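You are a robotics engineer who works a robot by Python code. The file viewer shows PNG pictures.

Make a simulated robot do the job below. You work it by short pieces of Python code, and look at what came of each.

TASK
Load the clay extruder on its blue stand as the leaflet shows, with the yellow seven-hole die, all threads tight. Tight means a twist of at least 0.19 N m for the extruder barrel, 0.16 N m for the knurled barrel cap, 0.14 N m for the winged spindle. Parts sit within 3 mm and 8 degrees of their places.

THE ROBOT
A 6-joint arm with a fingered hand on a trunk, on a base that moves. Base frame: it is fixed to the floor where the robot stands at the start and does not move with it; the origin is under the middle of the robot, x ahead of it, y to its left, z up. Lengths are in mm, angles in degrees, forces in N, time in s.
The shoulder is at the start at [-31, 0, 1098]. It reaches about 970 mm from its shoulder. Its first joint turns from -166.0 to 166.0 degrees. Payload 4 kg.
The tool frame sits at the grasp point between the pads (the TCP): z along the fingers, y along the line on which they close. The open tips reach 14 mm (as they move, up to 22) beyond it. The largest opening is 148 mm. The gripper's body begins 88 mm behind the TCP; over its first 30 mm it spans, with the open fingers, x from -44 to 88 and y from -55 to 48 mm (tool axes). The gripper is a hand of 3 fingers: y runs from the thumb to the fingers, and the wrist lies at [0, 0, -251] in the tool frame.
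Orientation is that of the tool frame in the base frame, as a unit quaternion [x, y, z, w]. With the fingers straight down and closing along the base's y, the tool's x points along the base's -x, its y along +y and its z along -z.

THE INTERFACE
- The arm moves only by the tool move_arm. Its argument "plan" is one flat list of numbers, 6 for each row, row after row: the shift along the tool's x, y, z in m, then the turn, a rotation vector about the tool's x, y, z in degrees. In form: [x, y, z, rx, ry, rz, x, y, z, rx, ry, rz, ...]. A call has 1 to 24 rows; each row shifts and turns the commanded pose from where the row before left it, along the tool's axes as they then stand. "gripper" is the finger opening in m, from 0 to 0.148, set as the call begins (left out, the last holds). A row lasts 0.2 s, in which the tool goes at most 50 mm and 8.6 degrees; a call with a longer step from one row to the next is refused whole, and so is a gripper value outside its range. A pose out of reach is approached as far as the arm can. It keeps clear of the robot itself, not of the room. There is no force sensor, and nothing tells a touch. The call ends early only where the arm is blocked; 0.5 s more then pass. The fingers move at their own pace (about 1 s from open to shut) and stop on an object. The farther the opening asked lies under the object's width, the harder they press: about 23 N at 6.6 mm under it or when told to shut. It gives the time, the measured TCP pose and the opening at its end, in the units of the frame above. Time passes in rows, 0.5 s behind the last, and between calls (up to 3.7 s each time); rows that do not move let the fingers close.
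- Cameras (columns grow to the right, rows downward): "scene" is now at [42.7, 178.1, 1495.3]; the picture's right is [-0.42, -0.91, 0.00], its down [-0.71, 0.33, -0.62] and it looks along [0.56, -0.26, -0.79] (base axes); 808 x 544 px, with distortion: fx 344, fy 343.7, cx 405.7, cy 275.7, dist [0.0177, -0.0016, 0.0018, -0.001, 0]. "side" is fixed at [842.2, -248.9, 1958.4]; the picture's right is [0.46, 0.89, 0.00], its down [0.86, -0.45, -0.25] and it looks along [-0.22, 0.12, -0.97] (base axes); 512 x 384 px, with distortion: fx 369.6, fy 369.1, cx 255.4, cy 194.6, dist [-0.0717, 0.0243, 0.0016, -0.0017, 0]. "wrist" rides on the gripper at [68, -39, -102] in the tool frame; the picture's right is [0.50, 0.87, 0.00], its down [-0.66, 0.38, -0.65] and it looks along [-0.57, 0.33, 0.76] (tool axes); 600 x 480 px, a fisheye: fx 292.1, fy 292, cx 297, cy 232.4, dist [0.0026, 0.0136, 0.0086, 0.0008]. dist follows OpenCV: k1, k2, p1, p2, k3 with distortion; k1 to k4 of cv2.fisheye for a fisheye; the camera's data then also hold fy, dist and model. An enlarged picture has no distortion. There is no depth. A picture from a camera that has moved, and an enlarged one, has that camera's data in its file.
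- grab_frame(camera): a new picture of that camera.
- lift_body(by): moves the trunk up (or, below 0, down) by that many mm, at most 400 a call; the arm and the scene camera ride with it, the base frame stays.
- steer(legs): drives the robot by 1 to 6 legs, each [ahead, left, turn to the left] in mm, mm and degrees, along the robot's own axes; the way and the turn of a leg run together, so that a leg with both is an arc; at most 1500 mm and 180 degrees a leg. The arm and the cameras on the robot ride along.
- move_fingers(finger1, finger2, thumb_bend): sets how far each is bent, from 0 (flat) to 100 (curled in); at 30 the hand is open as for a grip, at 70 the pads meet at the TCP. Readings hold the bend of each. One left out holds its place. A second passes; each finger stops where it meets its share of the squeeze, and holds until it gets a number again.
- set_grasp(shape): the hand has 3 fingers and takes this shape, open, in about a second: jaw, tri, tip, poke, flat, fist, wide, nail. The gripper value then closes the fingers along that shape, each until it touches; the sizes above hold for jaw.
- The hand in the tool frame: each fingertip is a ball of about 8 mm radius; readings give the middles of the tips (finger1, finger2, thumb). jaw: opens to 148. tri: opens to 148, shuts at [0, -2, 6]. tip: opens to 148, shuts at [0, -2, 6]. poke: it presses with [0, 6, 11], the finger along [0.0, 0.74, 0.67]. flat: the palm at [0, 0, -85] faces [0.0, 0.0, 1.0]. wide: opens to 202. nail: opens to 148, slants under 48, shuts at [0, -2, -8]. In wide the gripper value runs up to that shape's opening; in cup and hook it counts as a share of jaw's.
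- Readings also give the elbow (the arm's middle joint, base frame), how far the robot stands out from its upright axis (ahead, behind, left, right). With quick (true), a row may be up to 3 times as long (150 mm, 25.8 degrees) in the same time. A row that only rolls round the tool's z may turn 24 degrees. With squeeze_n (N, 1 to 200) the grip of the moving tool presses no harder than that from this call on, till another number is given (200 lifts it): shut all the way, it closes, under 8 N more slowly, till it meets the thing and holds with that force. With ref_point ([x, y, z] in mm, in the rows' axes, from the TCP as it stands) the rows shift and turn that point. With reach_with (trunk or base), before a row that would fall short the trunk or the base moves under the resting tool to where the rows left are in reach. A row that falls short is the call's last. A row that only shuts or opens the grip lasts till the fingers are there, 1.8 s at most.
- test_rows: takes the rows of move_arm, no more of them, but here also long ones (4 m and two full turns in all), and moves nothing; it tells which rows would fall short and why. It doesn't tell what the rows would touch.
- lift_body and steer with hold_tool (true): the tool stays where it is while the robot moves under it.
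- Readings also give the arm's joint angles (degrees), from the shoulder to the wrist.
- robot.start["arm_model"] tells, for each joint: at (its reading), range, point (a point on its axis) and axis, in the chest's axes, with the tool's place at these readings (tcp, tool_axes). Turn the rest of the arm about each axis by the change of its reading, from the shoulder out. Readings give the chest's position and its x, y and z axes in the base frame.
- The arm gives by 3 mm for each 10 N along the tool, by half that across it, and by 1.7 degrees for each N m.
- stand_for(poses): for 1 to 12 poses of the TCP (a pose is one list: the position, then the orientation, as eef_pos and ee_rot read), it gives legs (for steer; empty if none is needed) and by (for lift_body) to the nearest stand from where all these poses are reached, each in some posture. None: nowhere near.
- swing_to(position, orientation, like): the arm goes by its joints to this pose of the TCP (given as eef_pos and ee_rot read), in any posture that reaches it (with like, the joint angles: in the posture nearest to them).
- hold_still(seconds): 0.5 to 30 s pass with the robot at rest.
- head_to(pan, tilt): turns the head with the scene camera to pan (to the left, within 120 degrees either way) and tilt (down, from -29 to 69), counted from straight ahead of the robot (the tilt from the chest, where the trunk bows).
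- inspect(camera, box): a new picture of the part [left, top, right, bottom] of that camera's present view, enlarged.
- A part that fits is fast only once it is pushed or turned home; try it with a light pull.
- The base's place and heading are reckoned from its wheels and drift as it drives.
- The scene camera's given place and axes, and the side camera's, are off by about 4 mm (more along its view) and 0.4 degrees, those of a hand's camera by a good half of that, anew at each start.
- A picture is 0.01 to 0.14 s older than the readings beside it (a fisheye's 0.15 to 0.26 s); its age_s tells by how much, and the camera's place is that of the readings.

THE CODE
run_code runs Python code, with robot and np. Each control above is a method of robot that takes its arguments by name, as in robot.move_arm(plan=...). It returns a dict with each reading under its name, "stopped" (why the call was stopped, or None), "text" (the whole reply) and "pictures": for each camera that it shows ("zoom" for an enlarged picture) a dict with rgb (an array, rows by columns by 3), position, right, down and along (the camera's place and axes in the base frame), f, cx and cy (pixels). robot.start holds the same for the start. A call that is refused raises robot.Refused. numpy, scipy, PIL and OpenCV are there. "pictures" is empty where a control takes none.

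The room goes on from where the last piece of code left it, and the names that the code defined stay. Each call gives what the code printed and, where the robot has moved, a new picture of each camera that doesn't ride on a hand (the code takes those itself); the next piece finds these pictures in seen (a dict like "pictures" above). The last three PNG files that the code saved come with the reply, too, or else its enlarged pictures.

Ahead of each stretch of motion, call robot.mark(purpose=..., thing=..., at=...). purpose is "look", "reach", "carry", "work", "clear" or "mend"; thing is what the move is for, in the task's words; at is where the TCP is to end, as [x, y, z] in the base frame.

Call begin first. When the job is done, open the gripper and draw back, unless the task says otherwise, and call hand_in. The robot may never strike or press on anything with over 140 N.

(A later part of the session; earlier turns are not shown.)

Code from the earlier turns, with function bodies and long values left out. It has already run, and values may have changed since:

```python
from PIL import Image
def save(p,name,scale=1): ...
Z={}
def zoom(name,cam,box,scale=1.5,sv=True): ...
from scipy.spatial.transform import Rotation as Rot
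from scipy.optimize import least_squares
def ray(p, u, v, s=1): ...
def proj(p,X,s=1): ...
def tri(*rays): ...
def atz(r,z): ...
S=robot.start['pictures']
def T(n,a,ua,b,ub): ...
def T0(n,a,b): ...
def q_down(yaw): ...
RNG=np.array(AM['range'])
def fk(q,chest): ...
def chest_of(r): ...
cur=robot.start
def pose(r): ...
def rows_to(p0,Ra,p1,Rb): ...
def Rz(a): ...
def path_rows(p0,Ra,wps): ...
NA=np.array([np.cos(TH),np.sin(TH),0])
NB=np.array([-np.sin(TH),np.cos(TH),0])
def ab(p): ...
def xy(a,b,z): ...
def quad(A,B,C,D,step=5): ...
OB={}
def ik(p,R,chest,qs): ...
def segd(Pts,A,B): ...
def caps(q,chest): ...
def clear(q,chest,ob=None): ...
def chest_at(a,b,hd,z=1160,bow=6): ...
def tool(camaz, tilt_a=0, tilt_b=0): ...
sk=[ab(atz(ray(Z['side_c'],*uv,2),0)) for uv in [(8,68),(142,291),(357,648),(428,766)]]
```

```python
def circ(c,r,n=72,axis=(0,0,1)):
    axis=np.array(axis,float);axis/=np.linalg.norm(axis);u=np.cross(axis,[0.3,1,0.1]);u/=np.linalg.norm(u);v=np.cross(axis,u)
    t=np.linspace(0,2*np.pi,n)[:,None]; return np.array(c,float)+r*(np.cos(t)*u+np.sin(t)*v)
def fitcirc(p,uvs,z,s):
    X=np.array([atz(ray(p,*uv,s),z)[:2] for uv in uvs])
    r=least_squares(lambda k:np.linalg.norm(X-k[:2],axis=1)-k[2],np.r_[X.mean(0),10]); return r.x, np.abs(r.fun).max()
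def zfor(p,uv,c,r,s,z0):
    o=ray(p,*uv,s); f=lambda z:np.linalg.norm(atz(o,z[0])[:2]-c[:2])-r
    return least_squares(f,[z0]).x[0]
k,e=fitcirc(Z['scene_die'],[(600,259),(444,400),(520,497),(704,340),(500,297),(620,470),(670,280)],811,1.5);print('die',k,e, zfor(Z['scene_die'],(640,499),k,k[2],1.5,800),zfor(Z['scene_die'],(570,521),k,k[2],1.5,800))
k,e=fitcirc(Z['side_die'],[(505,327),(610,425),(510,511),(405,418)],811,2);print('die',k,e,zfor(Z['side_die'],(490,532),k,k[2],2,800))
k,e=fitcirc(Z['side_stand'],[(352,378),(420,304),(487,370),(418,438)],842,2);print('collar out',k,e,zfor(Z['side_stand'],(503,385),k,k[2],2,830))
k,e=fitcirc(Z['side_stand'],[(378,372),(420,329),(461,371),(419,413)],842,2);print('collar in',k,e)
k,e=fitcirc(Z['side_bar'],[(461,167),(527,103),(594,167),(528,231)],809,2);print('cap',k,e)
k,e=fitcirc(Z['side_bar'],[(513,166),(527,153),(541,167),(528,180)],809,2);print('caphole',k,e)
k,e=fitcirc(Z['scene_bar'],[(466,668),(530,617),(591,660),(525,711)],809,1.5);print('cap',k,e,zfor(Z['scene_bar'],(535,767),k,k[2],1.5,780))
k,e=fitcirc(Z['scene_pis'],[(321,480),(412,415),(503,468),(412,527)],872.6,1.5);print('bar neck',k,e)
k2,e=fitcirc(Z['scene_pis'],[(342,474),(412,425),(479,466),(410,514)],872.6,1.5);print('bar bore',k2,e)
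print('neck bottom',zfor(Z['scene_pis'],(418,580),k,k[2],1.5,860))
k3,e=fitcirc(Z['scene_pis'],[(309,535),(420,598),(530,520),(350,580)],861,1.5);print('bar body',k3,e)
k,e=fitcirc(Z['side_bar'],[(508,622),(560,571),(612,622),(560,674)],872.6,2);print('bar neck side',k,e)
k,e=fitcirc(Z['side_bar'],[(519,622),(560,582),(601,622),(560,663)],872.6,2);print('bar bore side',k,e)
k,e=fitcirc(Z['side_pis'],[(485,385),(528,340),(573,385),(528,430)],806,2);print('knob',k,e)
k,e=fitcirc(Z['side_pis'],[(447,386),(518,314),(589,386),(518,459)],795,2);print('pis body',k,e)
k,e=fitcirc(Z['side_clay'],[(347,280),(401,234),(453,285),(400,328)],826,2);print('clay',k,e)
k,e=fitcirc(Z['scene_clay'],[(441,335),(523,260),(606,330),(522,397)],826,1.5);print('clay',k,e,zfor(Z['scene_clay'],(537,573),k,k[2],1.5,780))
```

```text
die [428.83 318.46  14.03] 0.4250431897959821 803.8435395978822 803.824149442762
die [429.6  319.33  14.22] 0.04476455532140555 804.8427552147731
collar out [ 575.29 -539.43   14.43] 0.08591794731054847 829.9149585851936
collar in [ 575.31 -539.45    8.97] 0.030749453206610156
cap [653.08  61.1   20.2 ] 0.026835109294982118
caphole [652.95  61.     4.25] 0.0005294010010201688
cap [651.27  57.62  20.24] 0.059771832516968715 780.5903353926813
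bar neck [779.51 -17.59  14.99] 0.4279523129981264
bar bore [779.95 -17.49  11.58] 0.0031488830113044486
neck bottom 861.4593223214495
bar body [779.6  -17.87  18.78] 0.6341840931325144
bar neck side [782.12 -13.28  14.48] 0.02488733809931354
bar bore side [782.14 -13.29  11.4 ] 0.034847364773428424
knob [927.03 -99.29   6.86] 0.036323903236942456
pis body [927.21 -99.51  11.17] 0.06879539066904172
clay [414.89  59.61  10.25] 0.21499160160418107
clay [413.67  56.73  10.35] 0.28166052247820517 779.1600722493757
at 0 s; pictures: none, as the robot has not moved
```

```python
LOG=[]
def st2R(s): return tool(s[3],s[4],s[5])
def smooth_path(W,rad=60):
    W=[np.array(w,float) for w in W]; out=[W[0]]
    for i in range(1,len(W)-1):
        a,b,c=W[i-1],W[i],W[i+1]; r=rad[i-1] if hasattr(rad,'__len__') else rad
        la=max(np.linalg.norm((b-a)[:3]),1e-6);lc=max(np.linalg.norm((c-b)[:3]),1e-6)
        A=b+(a-b)*min(0.5 if i>1 else 0.9,r/la);C=b+(c-b)*min(0.5 if i<len(W)-2 else 0.9,r/lc)
        for t in np.linspace(0,1,40)[1:]: out.append(out[-1]+(A-out[-1])*1/(40-round(t*39)))
        for t in np.linspace(0,1,30)[1:]: out.append(A*(1-t)**2+2*b*t*(1-t)+C*t*t)
    a=out[-1]
    for t in np.linspace(0,1,40)[1:]: out.append(a+(W[-1]-a)*t)
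    return np.array(out)
def sample(path,v=45,w=8.0,ramp=2.0):
    d=np.diff(path,axis=0)
    cost=np.maximum(np.linalg.norm(d[:,:3],axis=1)/v,np.linalg.norm(d[:,3:],axis=1)/w)
    s=np.r_[0,np.cumsum(cost)];L=s[-1]
    if L<1e-9: return path[-1:]
    n=int(np.ceil(L+min(ramp,L))) if ramp>0 else int(np.ceil(L-1e-9))
    t=np.arange(n)+0.5; sp=np.minimum(1,np.minimum(t,n-t)/max(ramp,1e-6)); u=np.cumsum(sp)/sp.sum()*L
    while (np.diff(np.r_[0,u]).max()>1.02):
        n+=1;t=np.arange(n)+0.5; sp=np.minimum(1,np.minimum(t,n-t)/max(ramp,1e-6)); u=np.cumsum(sp)/sp.sum()*L
    return np.stack([np.interp(u,s,path[:,k]) for k in range(6)],1)
def plan(W,v=45,w=8.0,rad=60,ramp=2.0):
    return sample(smooth_path([CMD]+list(W),rad),v,w,ramp)
def meas_state(r):
    p,R=pose(r); M=R.as_matrix(); up=-M[:,2]
    ta=np.degrees(np.arcsin(up@NA)); tb=np.degrees(np.arcsin(up@NB))
    M0=(Rot.from_rotvec(np.radians(ta)*NB-np.radians(tb)*NA).inv()*R).as_matrix()
    az=np.degrees(np.arctan2(M0[1,0],M0[0,0]))+30
    az+=360*np.round((CMD[3]-az)/360)
    return np.r_[p,az,ta,tb]
def report(r):
    m=meas_state(r)
    print('t',r['time'],'stop',r['stopped'],'| meas',m,'| meas-cmd',m-CMD,'| gap',r['finger_gap'],'| q',r['joint angles'])
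def rows_of(states):
    rows=[];a=CMD
    for b in states:
        rows.append(rows_to(a[:3],st2R(a),b[:3],st2R(b)));a=b
    return rows
def run(states,gripper=None,squeeze=None,quiet=False,**kw):
    global CMD,cur
    states=np.atleast_2d(np.array(states,float))
    for i in range(0,len(states),24):
        part=states[i:i+24]; rows=rows_of(part)
        k=dict(plan=[float(x) for r_ in rows for x in r_],**kw)
        if gripper is not None and i==0: k['gripper']=gripper/1000
        if squeeze is not None and i==0: k['squeeze_n']=squeeze
        r=robot.move_arm(**k); cur=r; CMD=part[-1].copy(); LOG.append((CMD.copy(),r))
        if not quiet: report(r)
        if r['stopped']: print('STOPPED',r['text']); break
    return r
def test(states):
    states=np.array(states); idx=np.unique(np.linspace(0,len(states)-1,min(24,len(states))).round().astype(int))
    r=robot.test_rows(plan=[float(x) for r_ in rows_of(states[idx]) for x in r_]); print(len(states),'rows:',r['text'])
def check(states,ob=None,every=1):
    q=np.array(cur['joint angles']);ch=chest_of(cur);worst={}
    for s in states[::every]:
        q,e=ik(s[:3],st2R(s),ch,q)
        for on,cn,d in clear(q,ch,ob):
            if on not in worst or d<worst[on][1]: worst[on]=(cn,d,s[:3].round(0))
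        if e>0.5 or (q<RNG[:,0]-1e-6).any() or (q>RNG[:,1]+1e-6).any(): print('limit',s,q,e)
    print(len(states),'rows; end q',q.round(0),worst)
OB['wall']=quad(xy(938,100,780),xy(938,-700,780),xy(938,-700,1400),xy(938,100,1400),8)
CMD=np.array([293.2,-183.2,1030.5,210,0,0.])
sts=plan([[370,150,1010,222,0,0],[429.3,319,900,227.7,0,0]],rad=200)
check(sts);test(sts)
robot.mark(purpose='reach',thing='yellow seven-hole die',at=[429.3,319,808])
r=robot.set_grasp(shape='nail');print(r['text'])
r=run(sts,gripper=40);print(r['text'])
def wpic(name=None,scale=1.5):
    p=robot.grab_frame(camera='wrist')['pictures']['wrist']
    if name: Z[name]=p; save(p,name+'.png',scale)
    return p
wpic('w1')
```

```text
15 rows; end q [-36.  34.   0.  90.  -7.  48. -68.] {'clayleaf': ('f2b', 128.4, array([ 361.,  100., 1000.])), 'race': ('f1b', 397.6, array([ 341.,   20., 1015.])), 'wall': ('wristh', 413.7, array([429., 319., 900.]))}
15 rows: every row is in reach
fingertips at the last pose, as now bent (base frame): [[349.0, 337.0, 894.0], [484.0, 380.0, 894.0], [454.0, 241.0, 894.0]]
time: 0.9
eef_pos: [293.2, -183.2, 1030.5]
ee_rot: [-0.001, 1.0, 0.0, 0.0]
finger_gap: 147.9
shape: nail
bend: [30.0, 30.0, 30.0]
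fingertips: [[71.0, 40.1, 6.0], [-70.7, 40.9, 6.0], [-0.1, -82.5, 6.2]]
joint angles: [32.0, -1.5, 0.0, 122.4, 6.0, 51.7, -125.4]
elbow: [50.8, -15.1, 1464.8]
trunk travel left (down, up): [-250.0, 67.0]
robot x, y, heading: [0.5, -1.1, -0.2]
stands out: [376.0, 293.0, 355.0, 274.0]
chest position: [-60.2, 0.6, 1102.5]
chest axes: [[0.988, 0.0, -0.1542], [0.0, 1.0, 0.0], [0.1542, 0.0, 0.988]]
head pan, tilt: [-24.8, 52.0]
t 4.4 stop None | meas [429.6  319.6  900.3  227.38   0.12   0.11] | meas-cmd [ 0.3   0.6   0.3  -0.32  0.12  0.11] | gap 39.1 | q [-35.7, 34.5, 0.0, 89.9, -6.9, 48.8, -67.6]
time: 4.4
eef_pos: [429.6, 319.6, 900.3]
ee_rot: [-0.151, 0.988, -0.001, -0.001]
finger_gap: 39.1
shape: nail
bend: [63.0, 63.0, 52.0]
fingertips: [[24.9, 14.3, -7.7], [-24.3, 13.7, -8.2], [0.1, -28.0, -7.5]]
joint angles: [-35.7, 34.5, 0.0, 89.9, -6.9, 48.8, -67.6]
elbow: [209.4, 141.6, 1350.6]
joints allow a turn about the tool's z of: [240.0, -100.0]
trunk travel left (down, up): [-250.0, 67.0]
robot x, y, heading: [0.5, -1.1, -0.2]
stands out: [489.0, 293.0, 384.0, 260.0]
chest position: [-60.3, 0.6, 1102.5]
chest axes: [[0.9881, 0.0, -0.1541], [0.0, 1.0, 0.0], [0.1541, 0.0, 0.9881]]
head pan, tilt: [-24.8, 52.0]
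at 4 s; pictures: scene, side, w1.png
```

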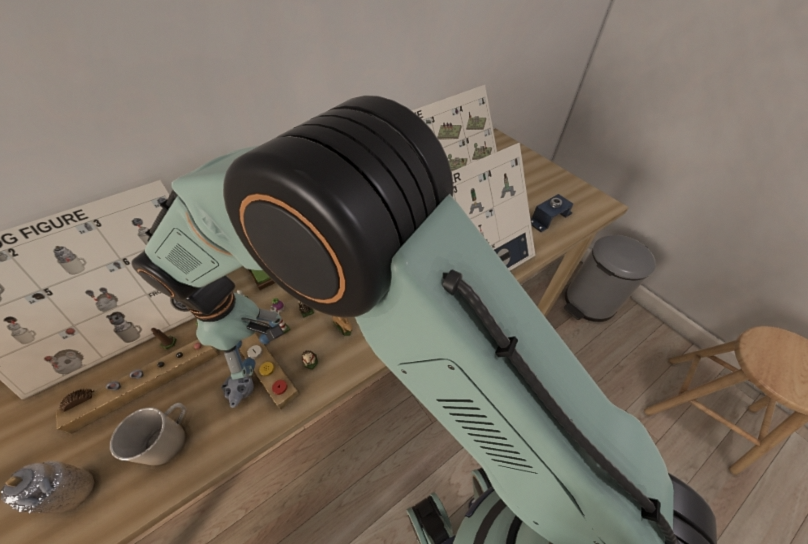

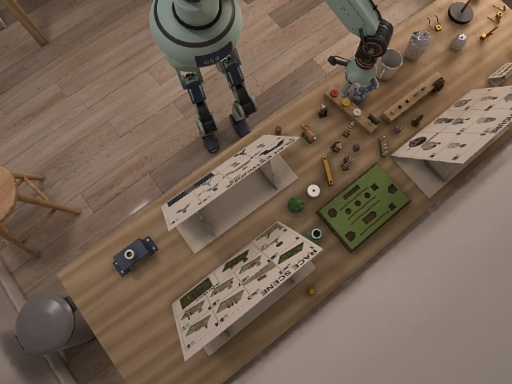

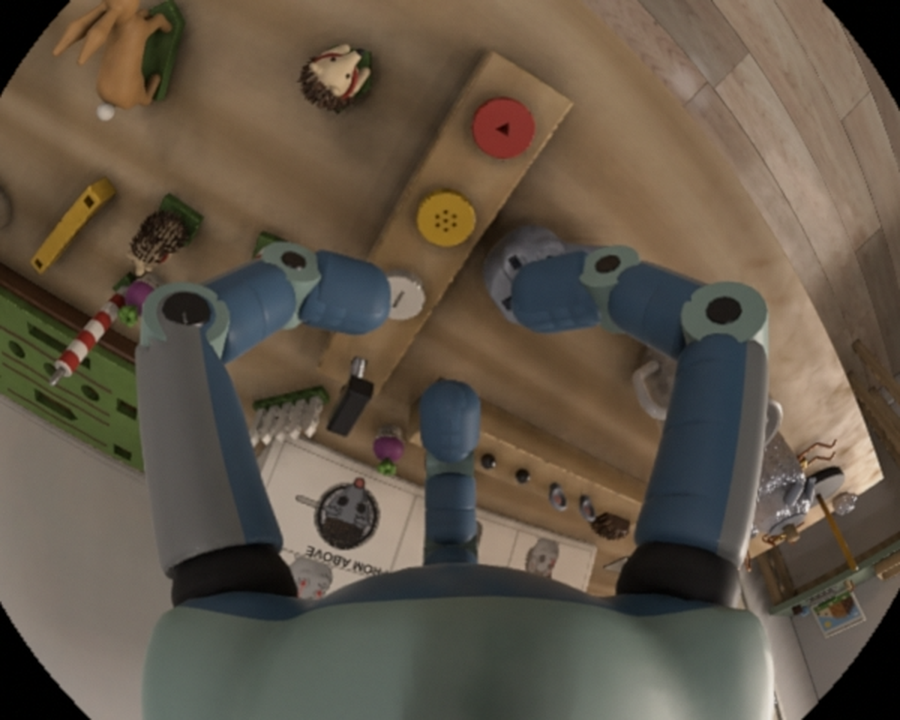

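```python
zoom('w1z','wrist',[200,50,400,240],2)
zoom('scene_stand','scene',[520,185,585,235],1.5)
zoom('side_h','side',[315,10,415,130],2)
T('hedgehog nose','side_block',(86,341),'scene_block',(877,436))
T('hedgehog ear','side_block',(140,372),'scene_block',(833,372))
T('hedgehog ear2','side_block',(66,392),'scene_block',(888,358))
T('head hole','side_block',(587,246),'scene_block',(290,538))
T('pole','side_block',(481,565),'scene_block',(588,-8))
```

```text
w1z (600, 600, 3) 729.1 290.1 564.3 [ 374.4  262.8 1002.6] [ 0.44  0.48 -0.76]
scene_stand (545, 808, 3) 3754.6 -1194.6 990.1 [  42.6  178.2 1495.3] [ 0.56 -0.26 -0.79]
side_h (384, 512, 3) 1125.5 -86.7 581.9 [ 842.2 -248.9 1958.4] [-0.22  0.12 -0.97]
hedgehog nose [399.17 236.26 818.18] [0.52, 0.52]
hedgehog ear [416.97 241.37 825.68] [0.63, 0.63]
hedgehog ear2 [413.49 224.3  825.09] [2.97, 2.97]
head hole [436.52 376.82 813.71] [0.25, 0.25]
pole [522.9  269.45 873.42] [2.35, 2.35]
at 4 s; pictures: w1z.png, scene_stand.png, side_h.png
```

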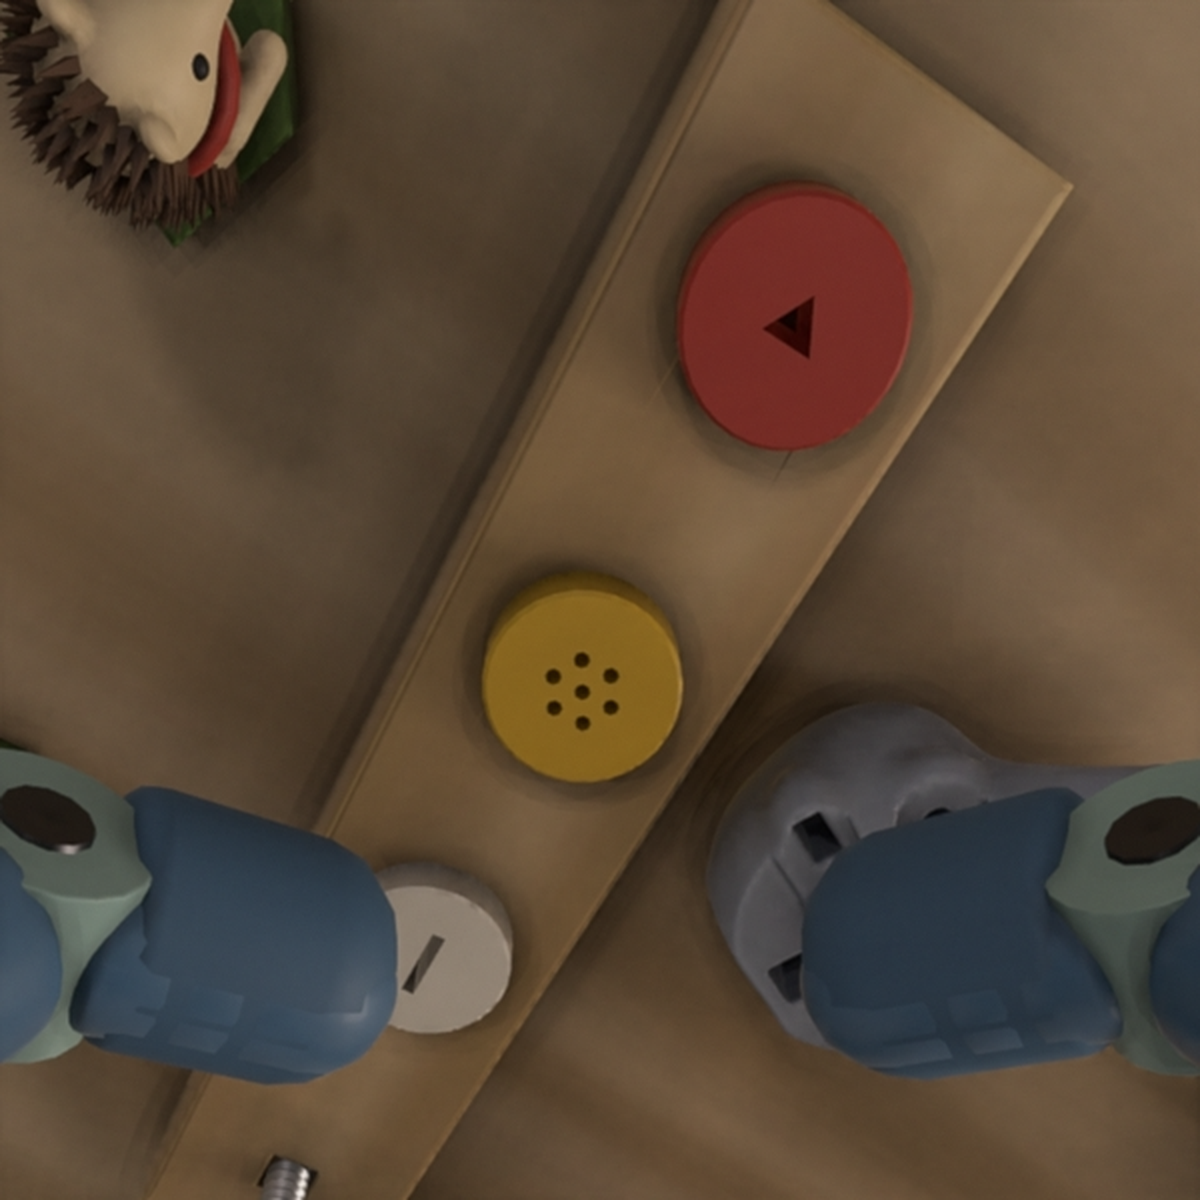

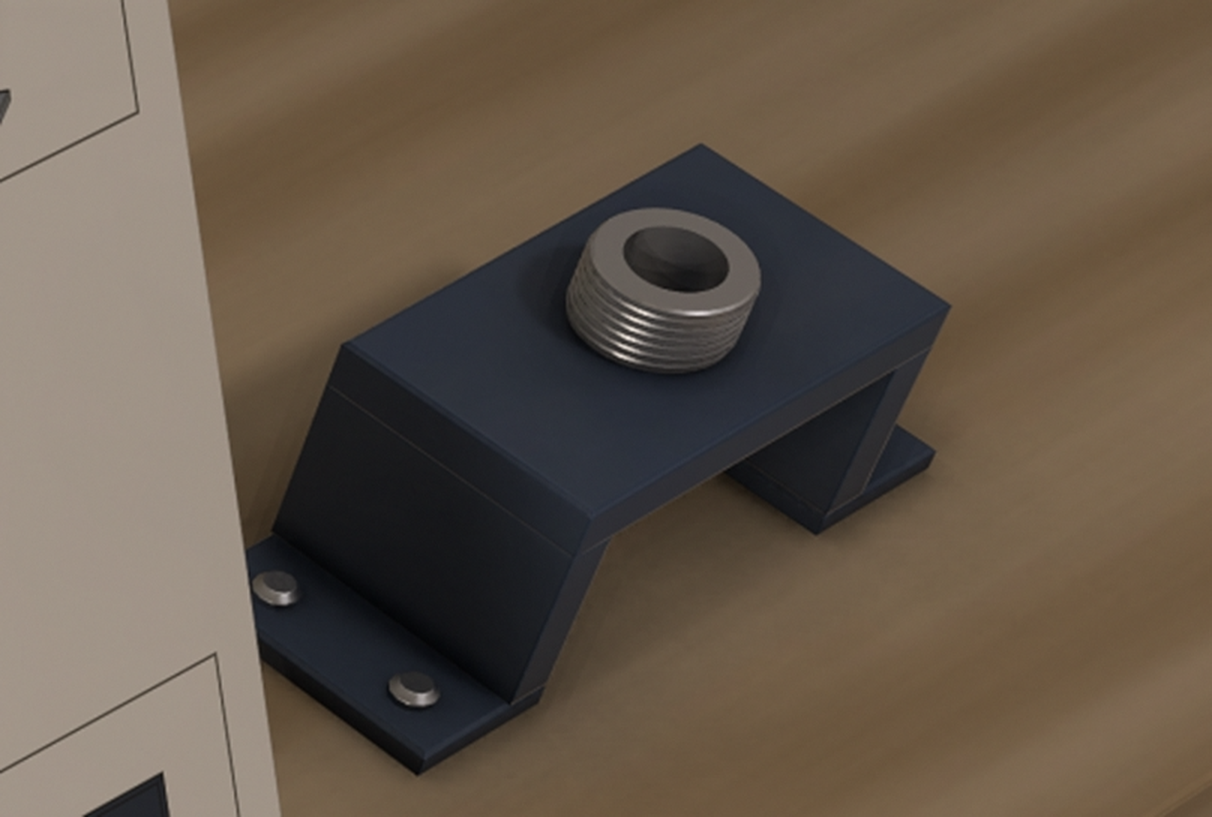

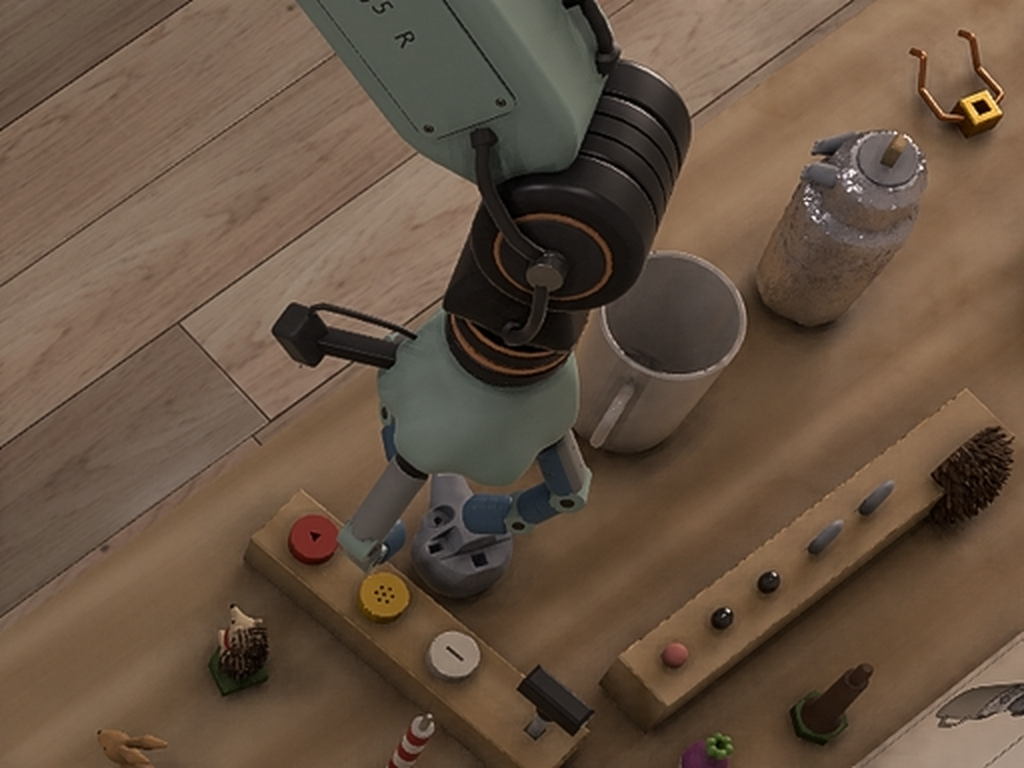

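```python
from PIL import ImageDraw
p=Z['w1z']
for n,uv,a,b in [('die',(582.5,692),(394,317),(533,475)),('red',(796,327),(254,198),(636,623)),('white',(424,964),(537,437),(434,335))]:
    print(n,atz(ray(p,*uv,2),811),tri(ray(p,*uv,2),ray(Z['side_block'],*a,2)),tri(ray(p,*uv,2),ray(Z['side_block'],*a,2),ray(Z['scene_block'],*b,1.5)))
print(fitcirc(p,[(483,688),(582,588),(683,686),(582,782)],811,2))
T('collar','side_stand',(419.5,371),'scene_stand',(676,259))
T('standc','side_stand',(555,143),'scene_stand',(594,520))
T('standc','side_stand',(694,342),'scene_stand',(344,345))
T('standc','side_stand',(327,616),'scene_stand',(702,144))
T('standc','side_stand',(187,413),'scene_stand',(950,306))
def overlay(p,name,curves=(),balls=(),s=2):
    im=Image.fromarray(p['rgb']).resize((int(p['rgb'].shape[1]*s),int(p['rgb'].shape[0]*s)),Image.LANCZOS); d=ImageDraw.Draw(im)
    curves=list(curves)
    for c,r in balls:
        v=np.array(c)-p['position'];D=np.linalg.norm(v); curves.append(circ(np.array(c)-v/D*r*r/D,r*np.sqrt(1-r*r/D/D),axis=v))
    cols=['red','lime','cyan','yellow','magenta','white','orange']
    for i,c in enumerate(curves):
        uv=proj(p,c,s)
        if len(uv)==1: u,v=uv[0]; d.line([(u-6,v),(u+6,v)],fill=cols[i%7]); d.line([(u,v-6),(u,v+6)],fill=cols[i%7])
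        else: d.line([tuple(x) for x in uv],fill=cols[i%7],width=1)
    im.save(name)
def tips(r):
    p,R=pose(r); return p+R.apply(np.array(r['fingertips']))
pz=zoom('w1f','wrist',[190,140,410,330],sv=False)
overlay(pz,'o.png',balls=[(c,8) for c in tips(cur)])
print(pose(cur)[1].inv().apply(pz['position']-pose(cur)[0]))
```

```text
die [431.94 326.21 811.  ] (array([430.4 , 322.35, 812.46]), [3.3, 3.3]) (array([429.97, 321.13, 812.01]), [4.66, 1.95, 2.73])
red [383.01 309.9  811.  ] (array([381.41, 306.62, 811.75]), [3.37, 3.37]) (array([380.96, 305.65, 810.77]), [4.64, 2.15, 2.58])
white [480.84 342.59 811.  ] (array([479.31, 338.78, 811.83]), [3.21, 3.21]) (array([479.05, 337.08, 812.55]), [4.49, 2.03, 2.53])
(array([431.64, 325.98,  13.86]), np.float64(0.10699562139124907))
collar [ 572.98 -542.39  844.48] [4.36, 4.36]
standc [ 536.74 -500.82  828.89] [4.46, 4.46]
standc [ 591.49 -490.48  829.32] [4.02, 4.02]
standc [ 608.65 -584.23  829.87] [4.63, 4.63]
standc [ 554.29 -594.78  829.52] [4.52, 4.52]
w1f (600, 600, 3) 729.5 290.9 292.1 [ 374.4  262.8 1002.6] [ 0.44  0.48 -0.76]
[  69.88  -37.89 -102.08]
at 4 s; pictures: o.png
```

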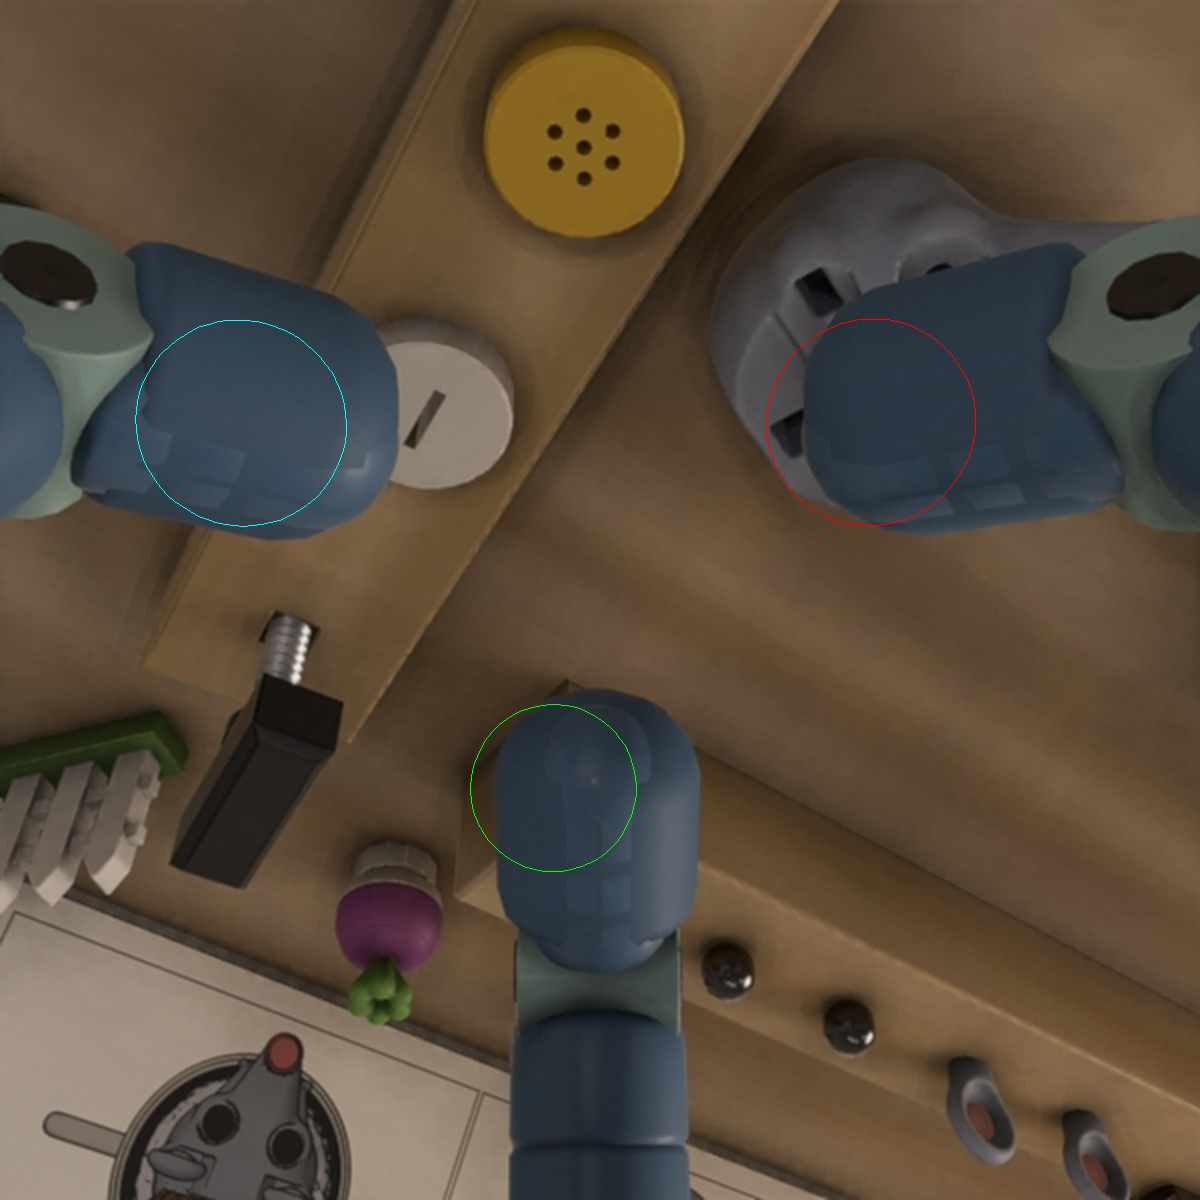

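```python
np.set_printoptions(precision=3,suppress=True,linewidth=150)
def camR(p):
    M=np.array([p['right'],p['down'],p['along']],float).T; U,_,Vt=np.linalg.svd(M); return Rot.from_matrix(U@Vt)
Rstart=Rot.from_quat([0,1,0,0])
MR=Rstart.inv()*camR(S['wrist']); MP=np.array([68.07,-39.3,-102.])
print(MR.as_matrix().T)
def tool_from_cam(p):
    R=camR(p)*MR.inv(); return np.array(p['position'])-R.apply(MP),R
def st_from(p,R): return meas_state({'eef_pos':p,'ee_rot':R.as_quat()})
print('start',st_from(*tool_from_cam(S['wrist'])),st_from(*pose(robot.start)))
print('now',st_from(*tool_from_cam(Z['w1'])),st_from(*pose(cur)),CMD)
pp,RR,_,_=fk(np.array(cur['joint angles']),chest_of(cur));print('fk',st_from(pp,Rot.from_matrix(RR)))
g=robot.grab_frame(camera='wrist');print(g['text']);print({k:v for k,v in g['pictures']['wrist'].items() if k!='rgb'})
print(robot.test_rows(plan=[0,0,0,0,0,0])['text'])
```

```text
[[ 0.5    0.866  0.   ]
 [-0.654  0.378 -0.655]
 [-0.567  0.327  0.756]]
start [ 291.97 -182.7  1030.    210.      0.      0.  ] [ 293.2   -183.2   1030.5    210.115    0.       0.   ]
now [427.239 320.625 900.393 227.54    0.14    0.065] [429.6   319.6   900.3   227.379   0.119   0.11 ] [429.3 319.  900.  227.7   0.    0. ]
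fk [429.006 320.931 900.049 227.554   0.176   0.111]
taken
{'position': array([ 374.4,  262.8, 1002.6]), 'right': array([-0.738,  0.675,  0.001]), 'down': array([0.512, 0.558, 0.653]), 'along': array([ 0.441,  0.482, -0.757]), 'f': 292.1, 'cx': 297.0, 'cy': 232.4, 'fy': 292.0, 'dist': array([0.003, 0.014, 0.009, 0.001]), 'model': 'fisheye', 'age_s': 0.232}
every row is in reach
fingertips at the last pose, as now bent (base frame): [[402.0, 326.0, 908.0], [448.0, 340.0, 908.0], [438.0, 293.0, 908.0]]
at 4 s; pictures: scene, side
```

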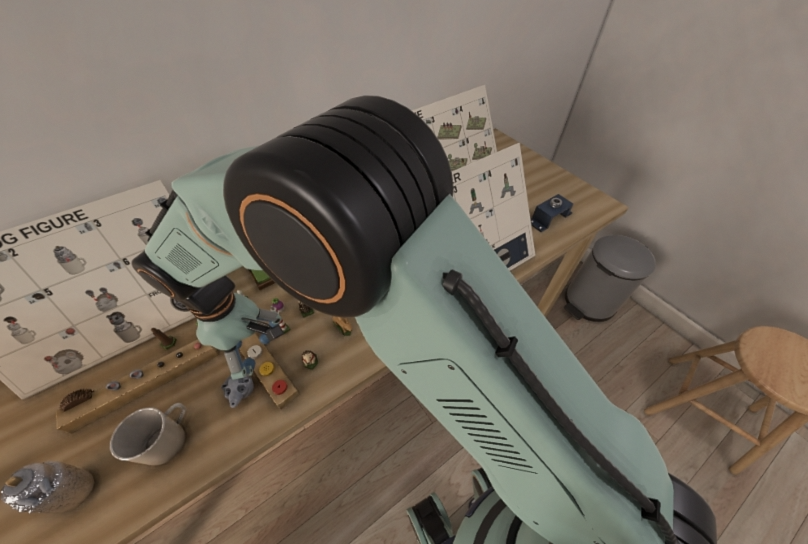

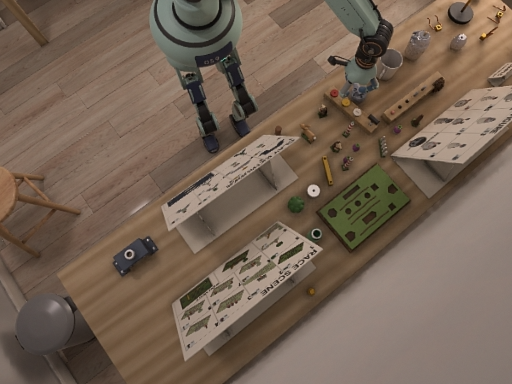

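```python
DM=np.zeros(6)   # true camera vs nominal mount: shift (tool axes, mm), turn (camera axes, deg)
def cal(p,dm=None,frame='G'):
    dm=DM if dm is None else dm
    tp,tR=tool_from_cam(p)
    if frame=='T': tp,tR=np.zeros(3),Rot.identity()
    R=(tR*MR*Rot.from_rotvec(np.radians(dm[3:]))).as_matrix()
    q=dict(p); q['position']=tp+tR.apply(MP+dm[:3]); q['right'],q['down'],q['along']=R[:,0],R[:,1],R[:,2]
    return q
tp=np.array(cur['fingertips']); print(tp)
ideal=np.array([[28.2*np.cos(a),28.2*np.sin(a),-7.8] for a in np.radians([30,150,270])])
DM=np.array([-0.7,-1.2,0,0,0,0])
overlay(cal(pz,frame='T'),'o.png',balls=[(c,8) for c in ideal]+[(c,9.5) for c in ideal])
pf=Z['w1']
overlay(cal(pf,frame='T'),'o2.png',curves=[np.array([[0,0,z] for z in np.linspace(-90,300,50)]),circ([0,0,-88],40),circ([0,0,-100],48)],s=2)
```

```text
[[ 24.9  14.3  -7.7]
 [-24.3  13.7  -8.2]
 [  0.1 -28.   -7.5]]
at 4 s; pictures: o.png, o2.png
```

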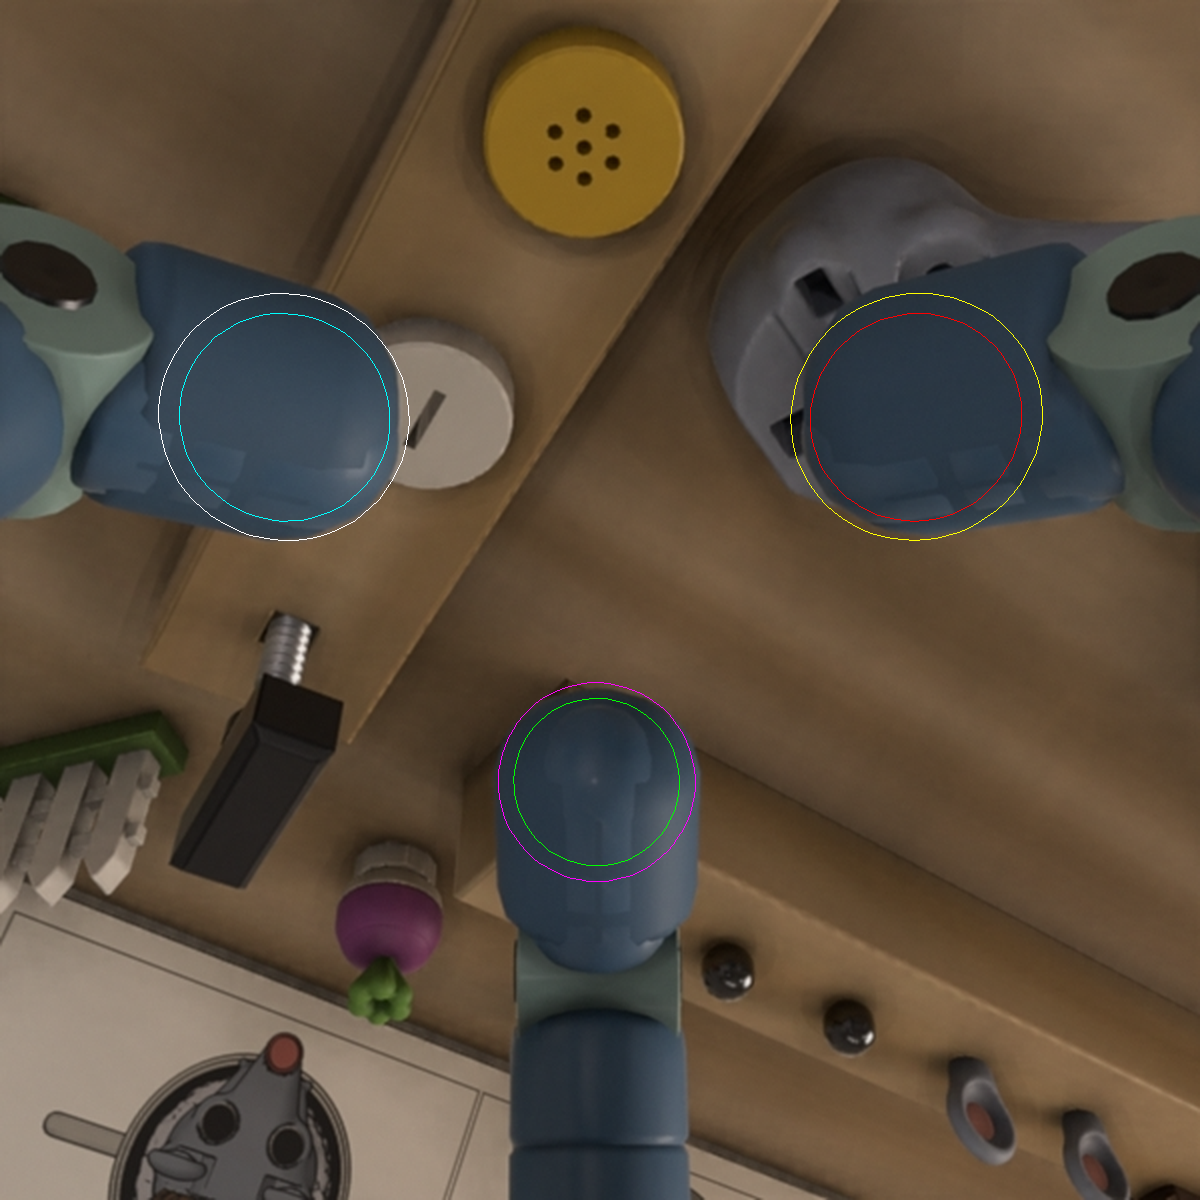

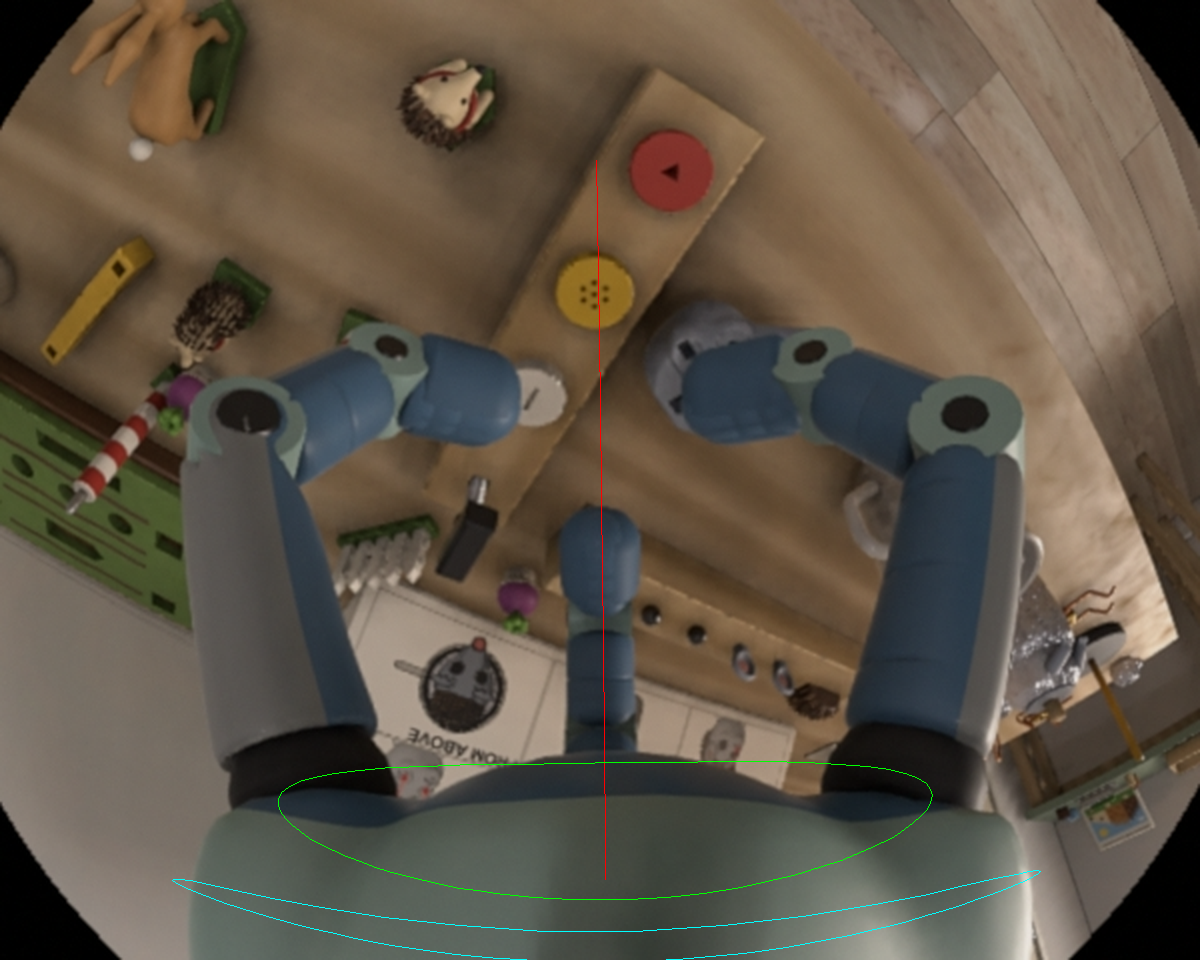

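```python
print(atz(ray(cal(Z['w1z']),582.5,692,2),811), tool_from_cam(Z['w1z'])[0])
sts=plan([[434.3,322.8,838,227.7,0,0]],v=30)
r=run(sts)
pw=wpic('w2'); print(st_from(*tool_from_cam(pw)))
pz=zoom('w2z','wrist',[190,100,410,320],2)
```

```text
[432.964 325.258 811.   ] [427.239 320.625 900.393]
t 5.8 stop None | meas [433.8   322.3   837.6   227.379   0.119   0.11 ] | meas-cmd [-0.5   -0.5   -0.4   -0.321  0.119  0.11 ] | gap 39.1 | q [-35.0, 41.2, 0.0, 89.2, -7.5, 42.6, -67.3]
[432.754 323.05  837.063 227.63    0.143   0.099]
w2z (600, 600, 3) 704.6 290.7 366.1 [380.  265.2 939.3] [ 0.44   0.482 -0.758]
at 6 s; pictures: scene, side, w2.png, w2z.png
```

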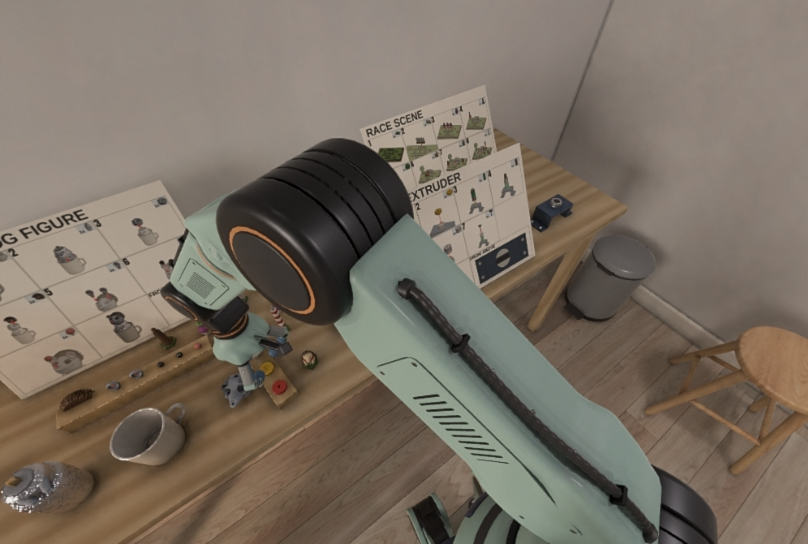

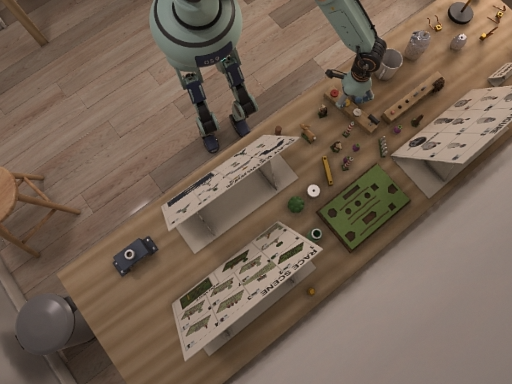

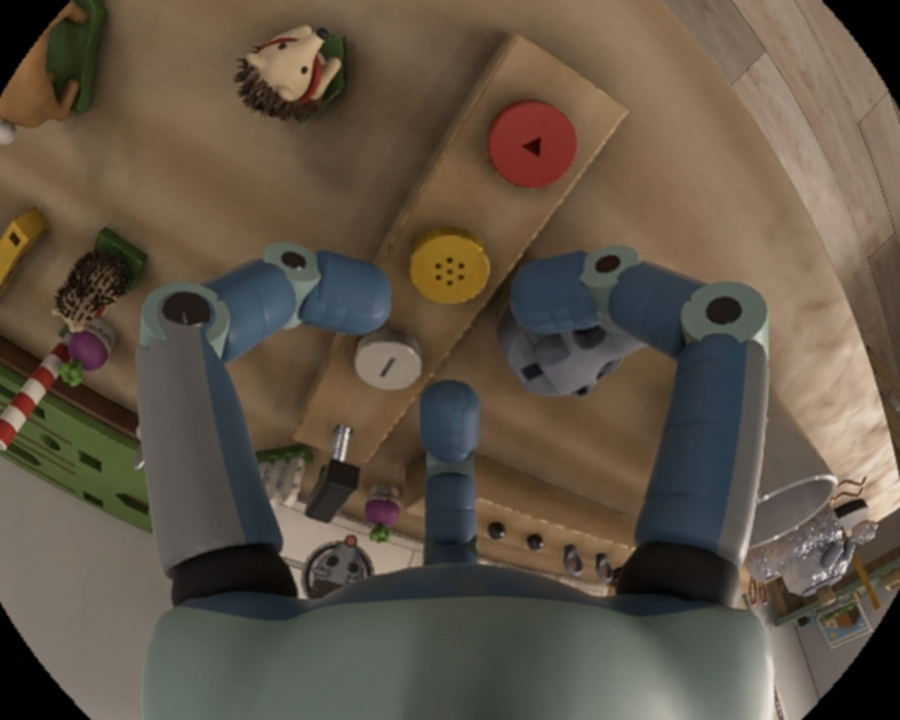

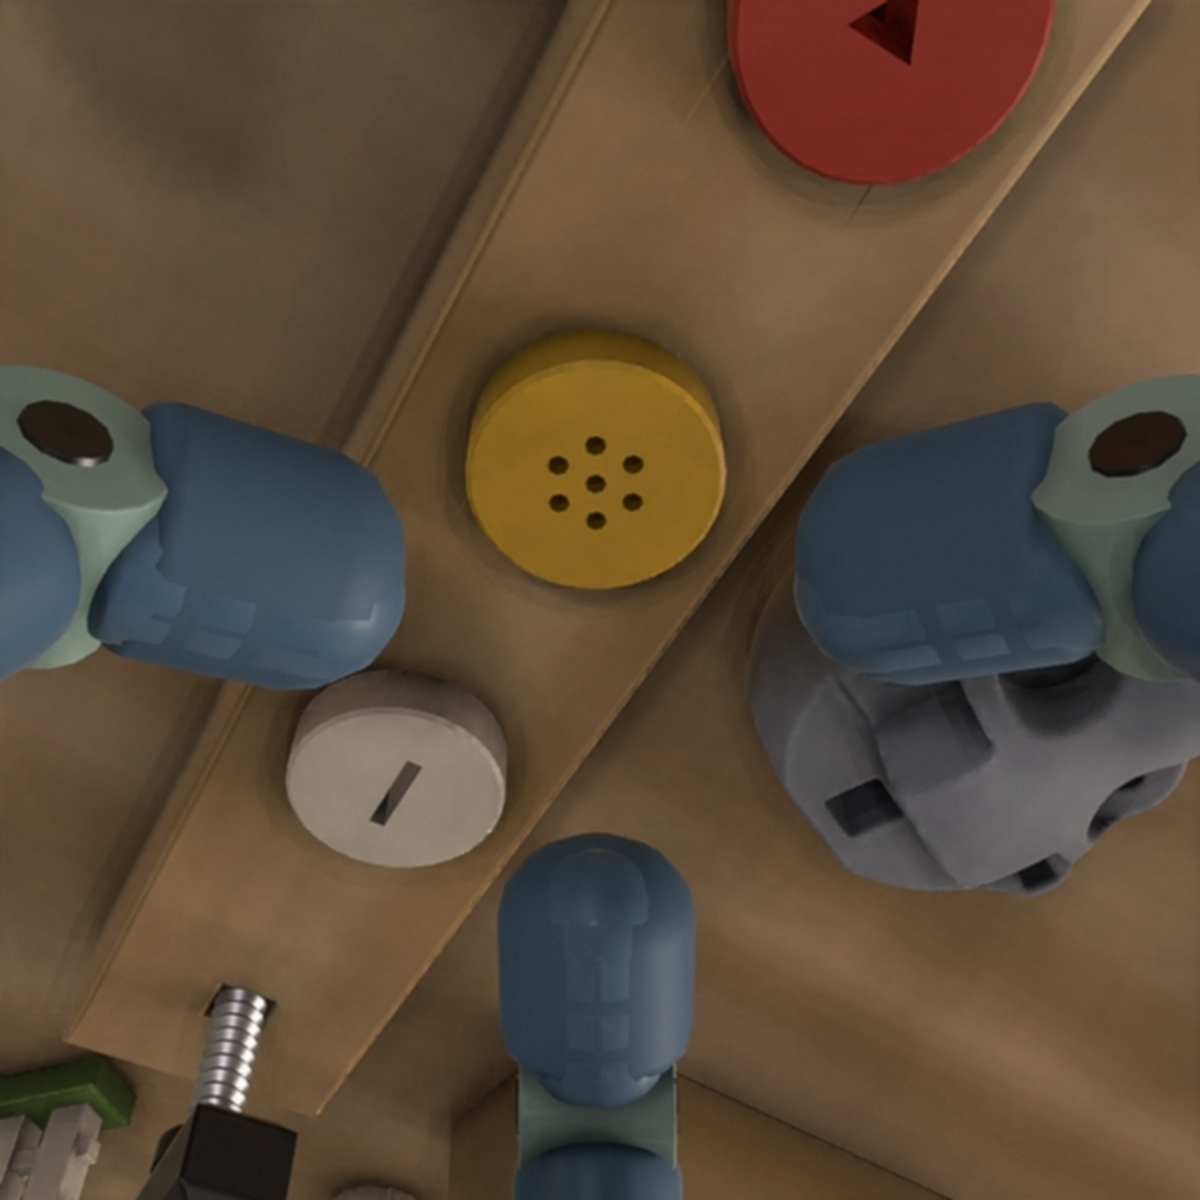

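```python
a=cal(Z['w1z']);b=cal(Z['w2z'])
print('die',tri(ray(a,582.5,692,2),ray(b,595.5,483.5,2)))
print('white',tri(ray(a,424,964,2),ray(b,396,793.5,2)))
print('red corner',tri(ray(a,809,358,2),ray(b,910,65,2)))
print('red corner',tri(ray(a,763,328,2),ray(b,849,25,2)))
for z in (808,809,810,811,812):
    print(z,fitcirc(b,[(467,478),(595,361),(726,476),(597,588)],z,2)[0],fitcirc(a,[(483,688),(582,588),(683,686),(582,782)],z,2)[0],atz(ray(b,595.5,483.5,2),z))
k=fitcirc(b,[(467,478),(595,361),(726,476),(597,588)],810,2)[0]; print(zfor(b,(595,333),k,k[2],2,802))
pp,RR,_,_=fk(np.array(cur['joint angles']),chest_of(cur));print('fk',st_from(pp,Rot.from_matrix(RR)),cur['chest position'],cur['robot x, y, heading'])
```

```text
die (array([441.398, 333.778, 784.285]), [0.52, 0.52])
white (array([491.54 , 347.823, 794.483]), [0.86, 0.86])
red corner (array([385.753, 321.354, 777.19 ]), [0.84, 0.84])
red corner (array([388.513, 315.261, 771.854]), [0.84, 0.84])
808 [432.257 322.744  13.787] [433.561 326.016  14.079] [432.512 322.877 808.   ]
809 [431.867 322.299  13.682] [433.263 325.686  14.007] [432.12 322.43 809.  ]
810 [431.477 321.854  13.577] [432.964 325.356  13.935] [431.727 321.984 810.   ]
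811 [431.087 321.408  13.472] [432.665 325.027  13.862] [431.335 321.537 811.   ]
812 [430.697 320.963  13.367] [432.366 324.697  13.79 ] [430.943 321.091 812.   ]
803.6776778001911
fk [434.487 323.388 837.027 227.518   0.033   0.004] [-60.2, 0.5, 1102.5] [0.5, -1.1, -0.2]
at 6 s; pictures: none, as the robot has not moved
```

```python
def settle(t=0.5,quiet=False):
    global cur
    cur=robot.hold_still(seconds=t)
    if not quiet: report(cur)
settle()
pw=wpic(); print(st_from(*tool_from_cam(pw)))
pz=zoom('w3z','wrist',[240,120,360,240],2)
```

```text
t 6.3 stop None | meas [433.9   322.4   838.    227.379   0.119   0.11 ] | meas-cmd [-0.4   -0.4    0.    -0.321  0.119  0.11 ] | gap 39.1 | q [-35.0, 41.2, 0.0, 89.3, -7.5, 42.6, -67.3]
[432.825 323.178 837.416 227.627   0.102   0.089]
w3z (600, 600, 3) 1369.0 284.2 563.4 [380.  265.3 939.6] [ 0.44   0.482 -0.757]
at 6 s; pictures: scene, side, w3z.png
```

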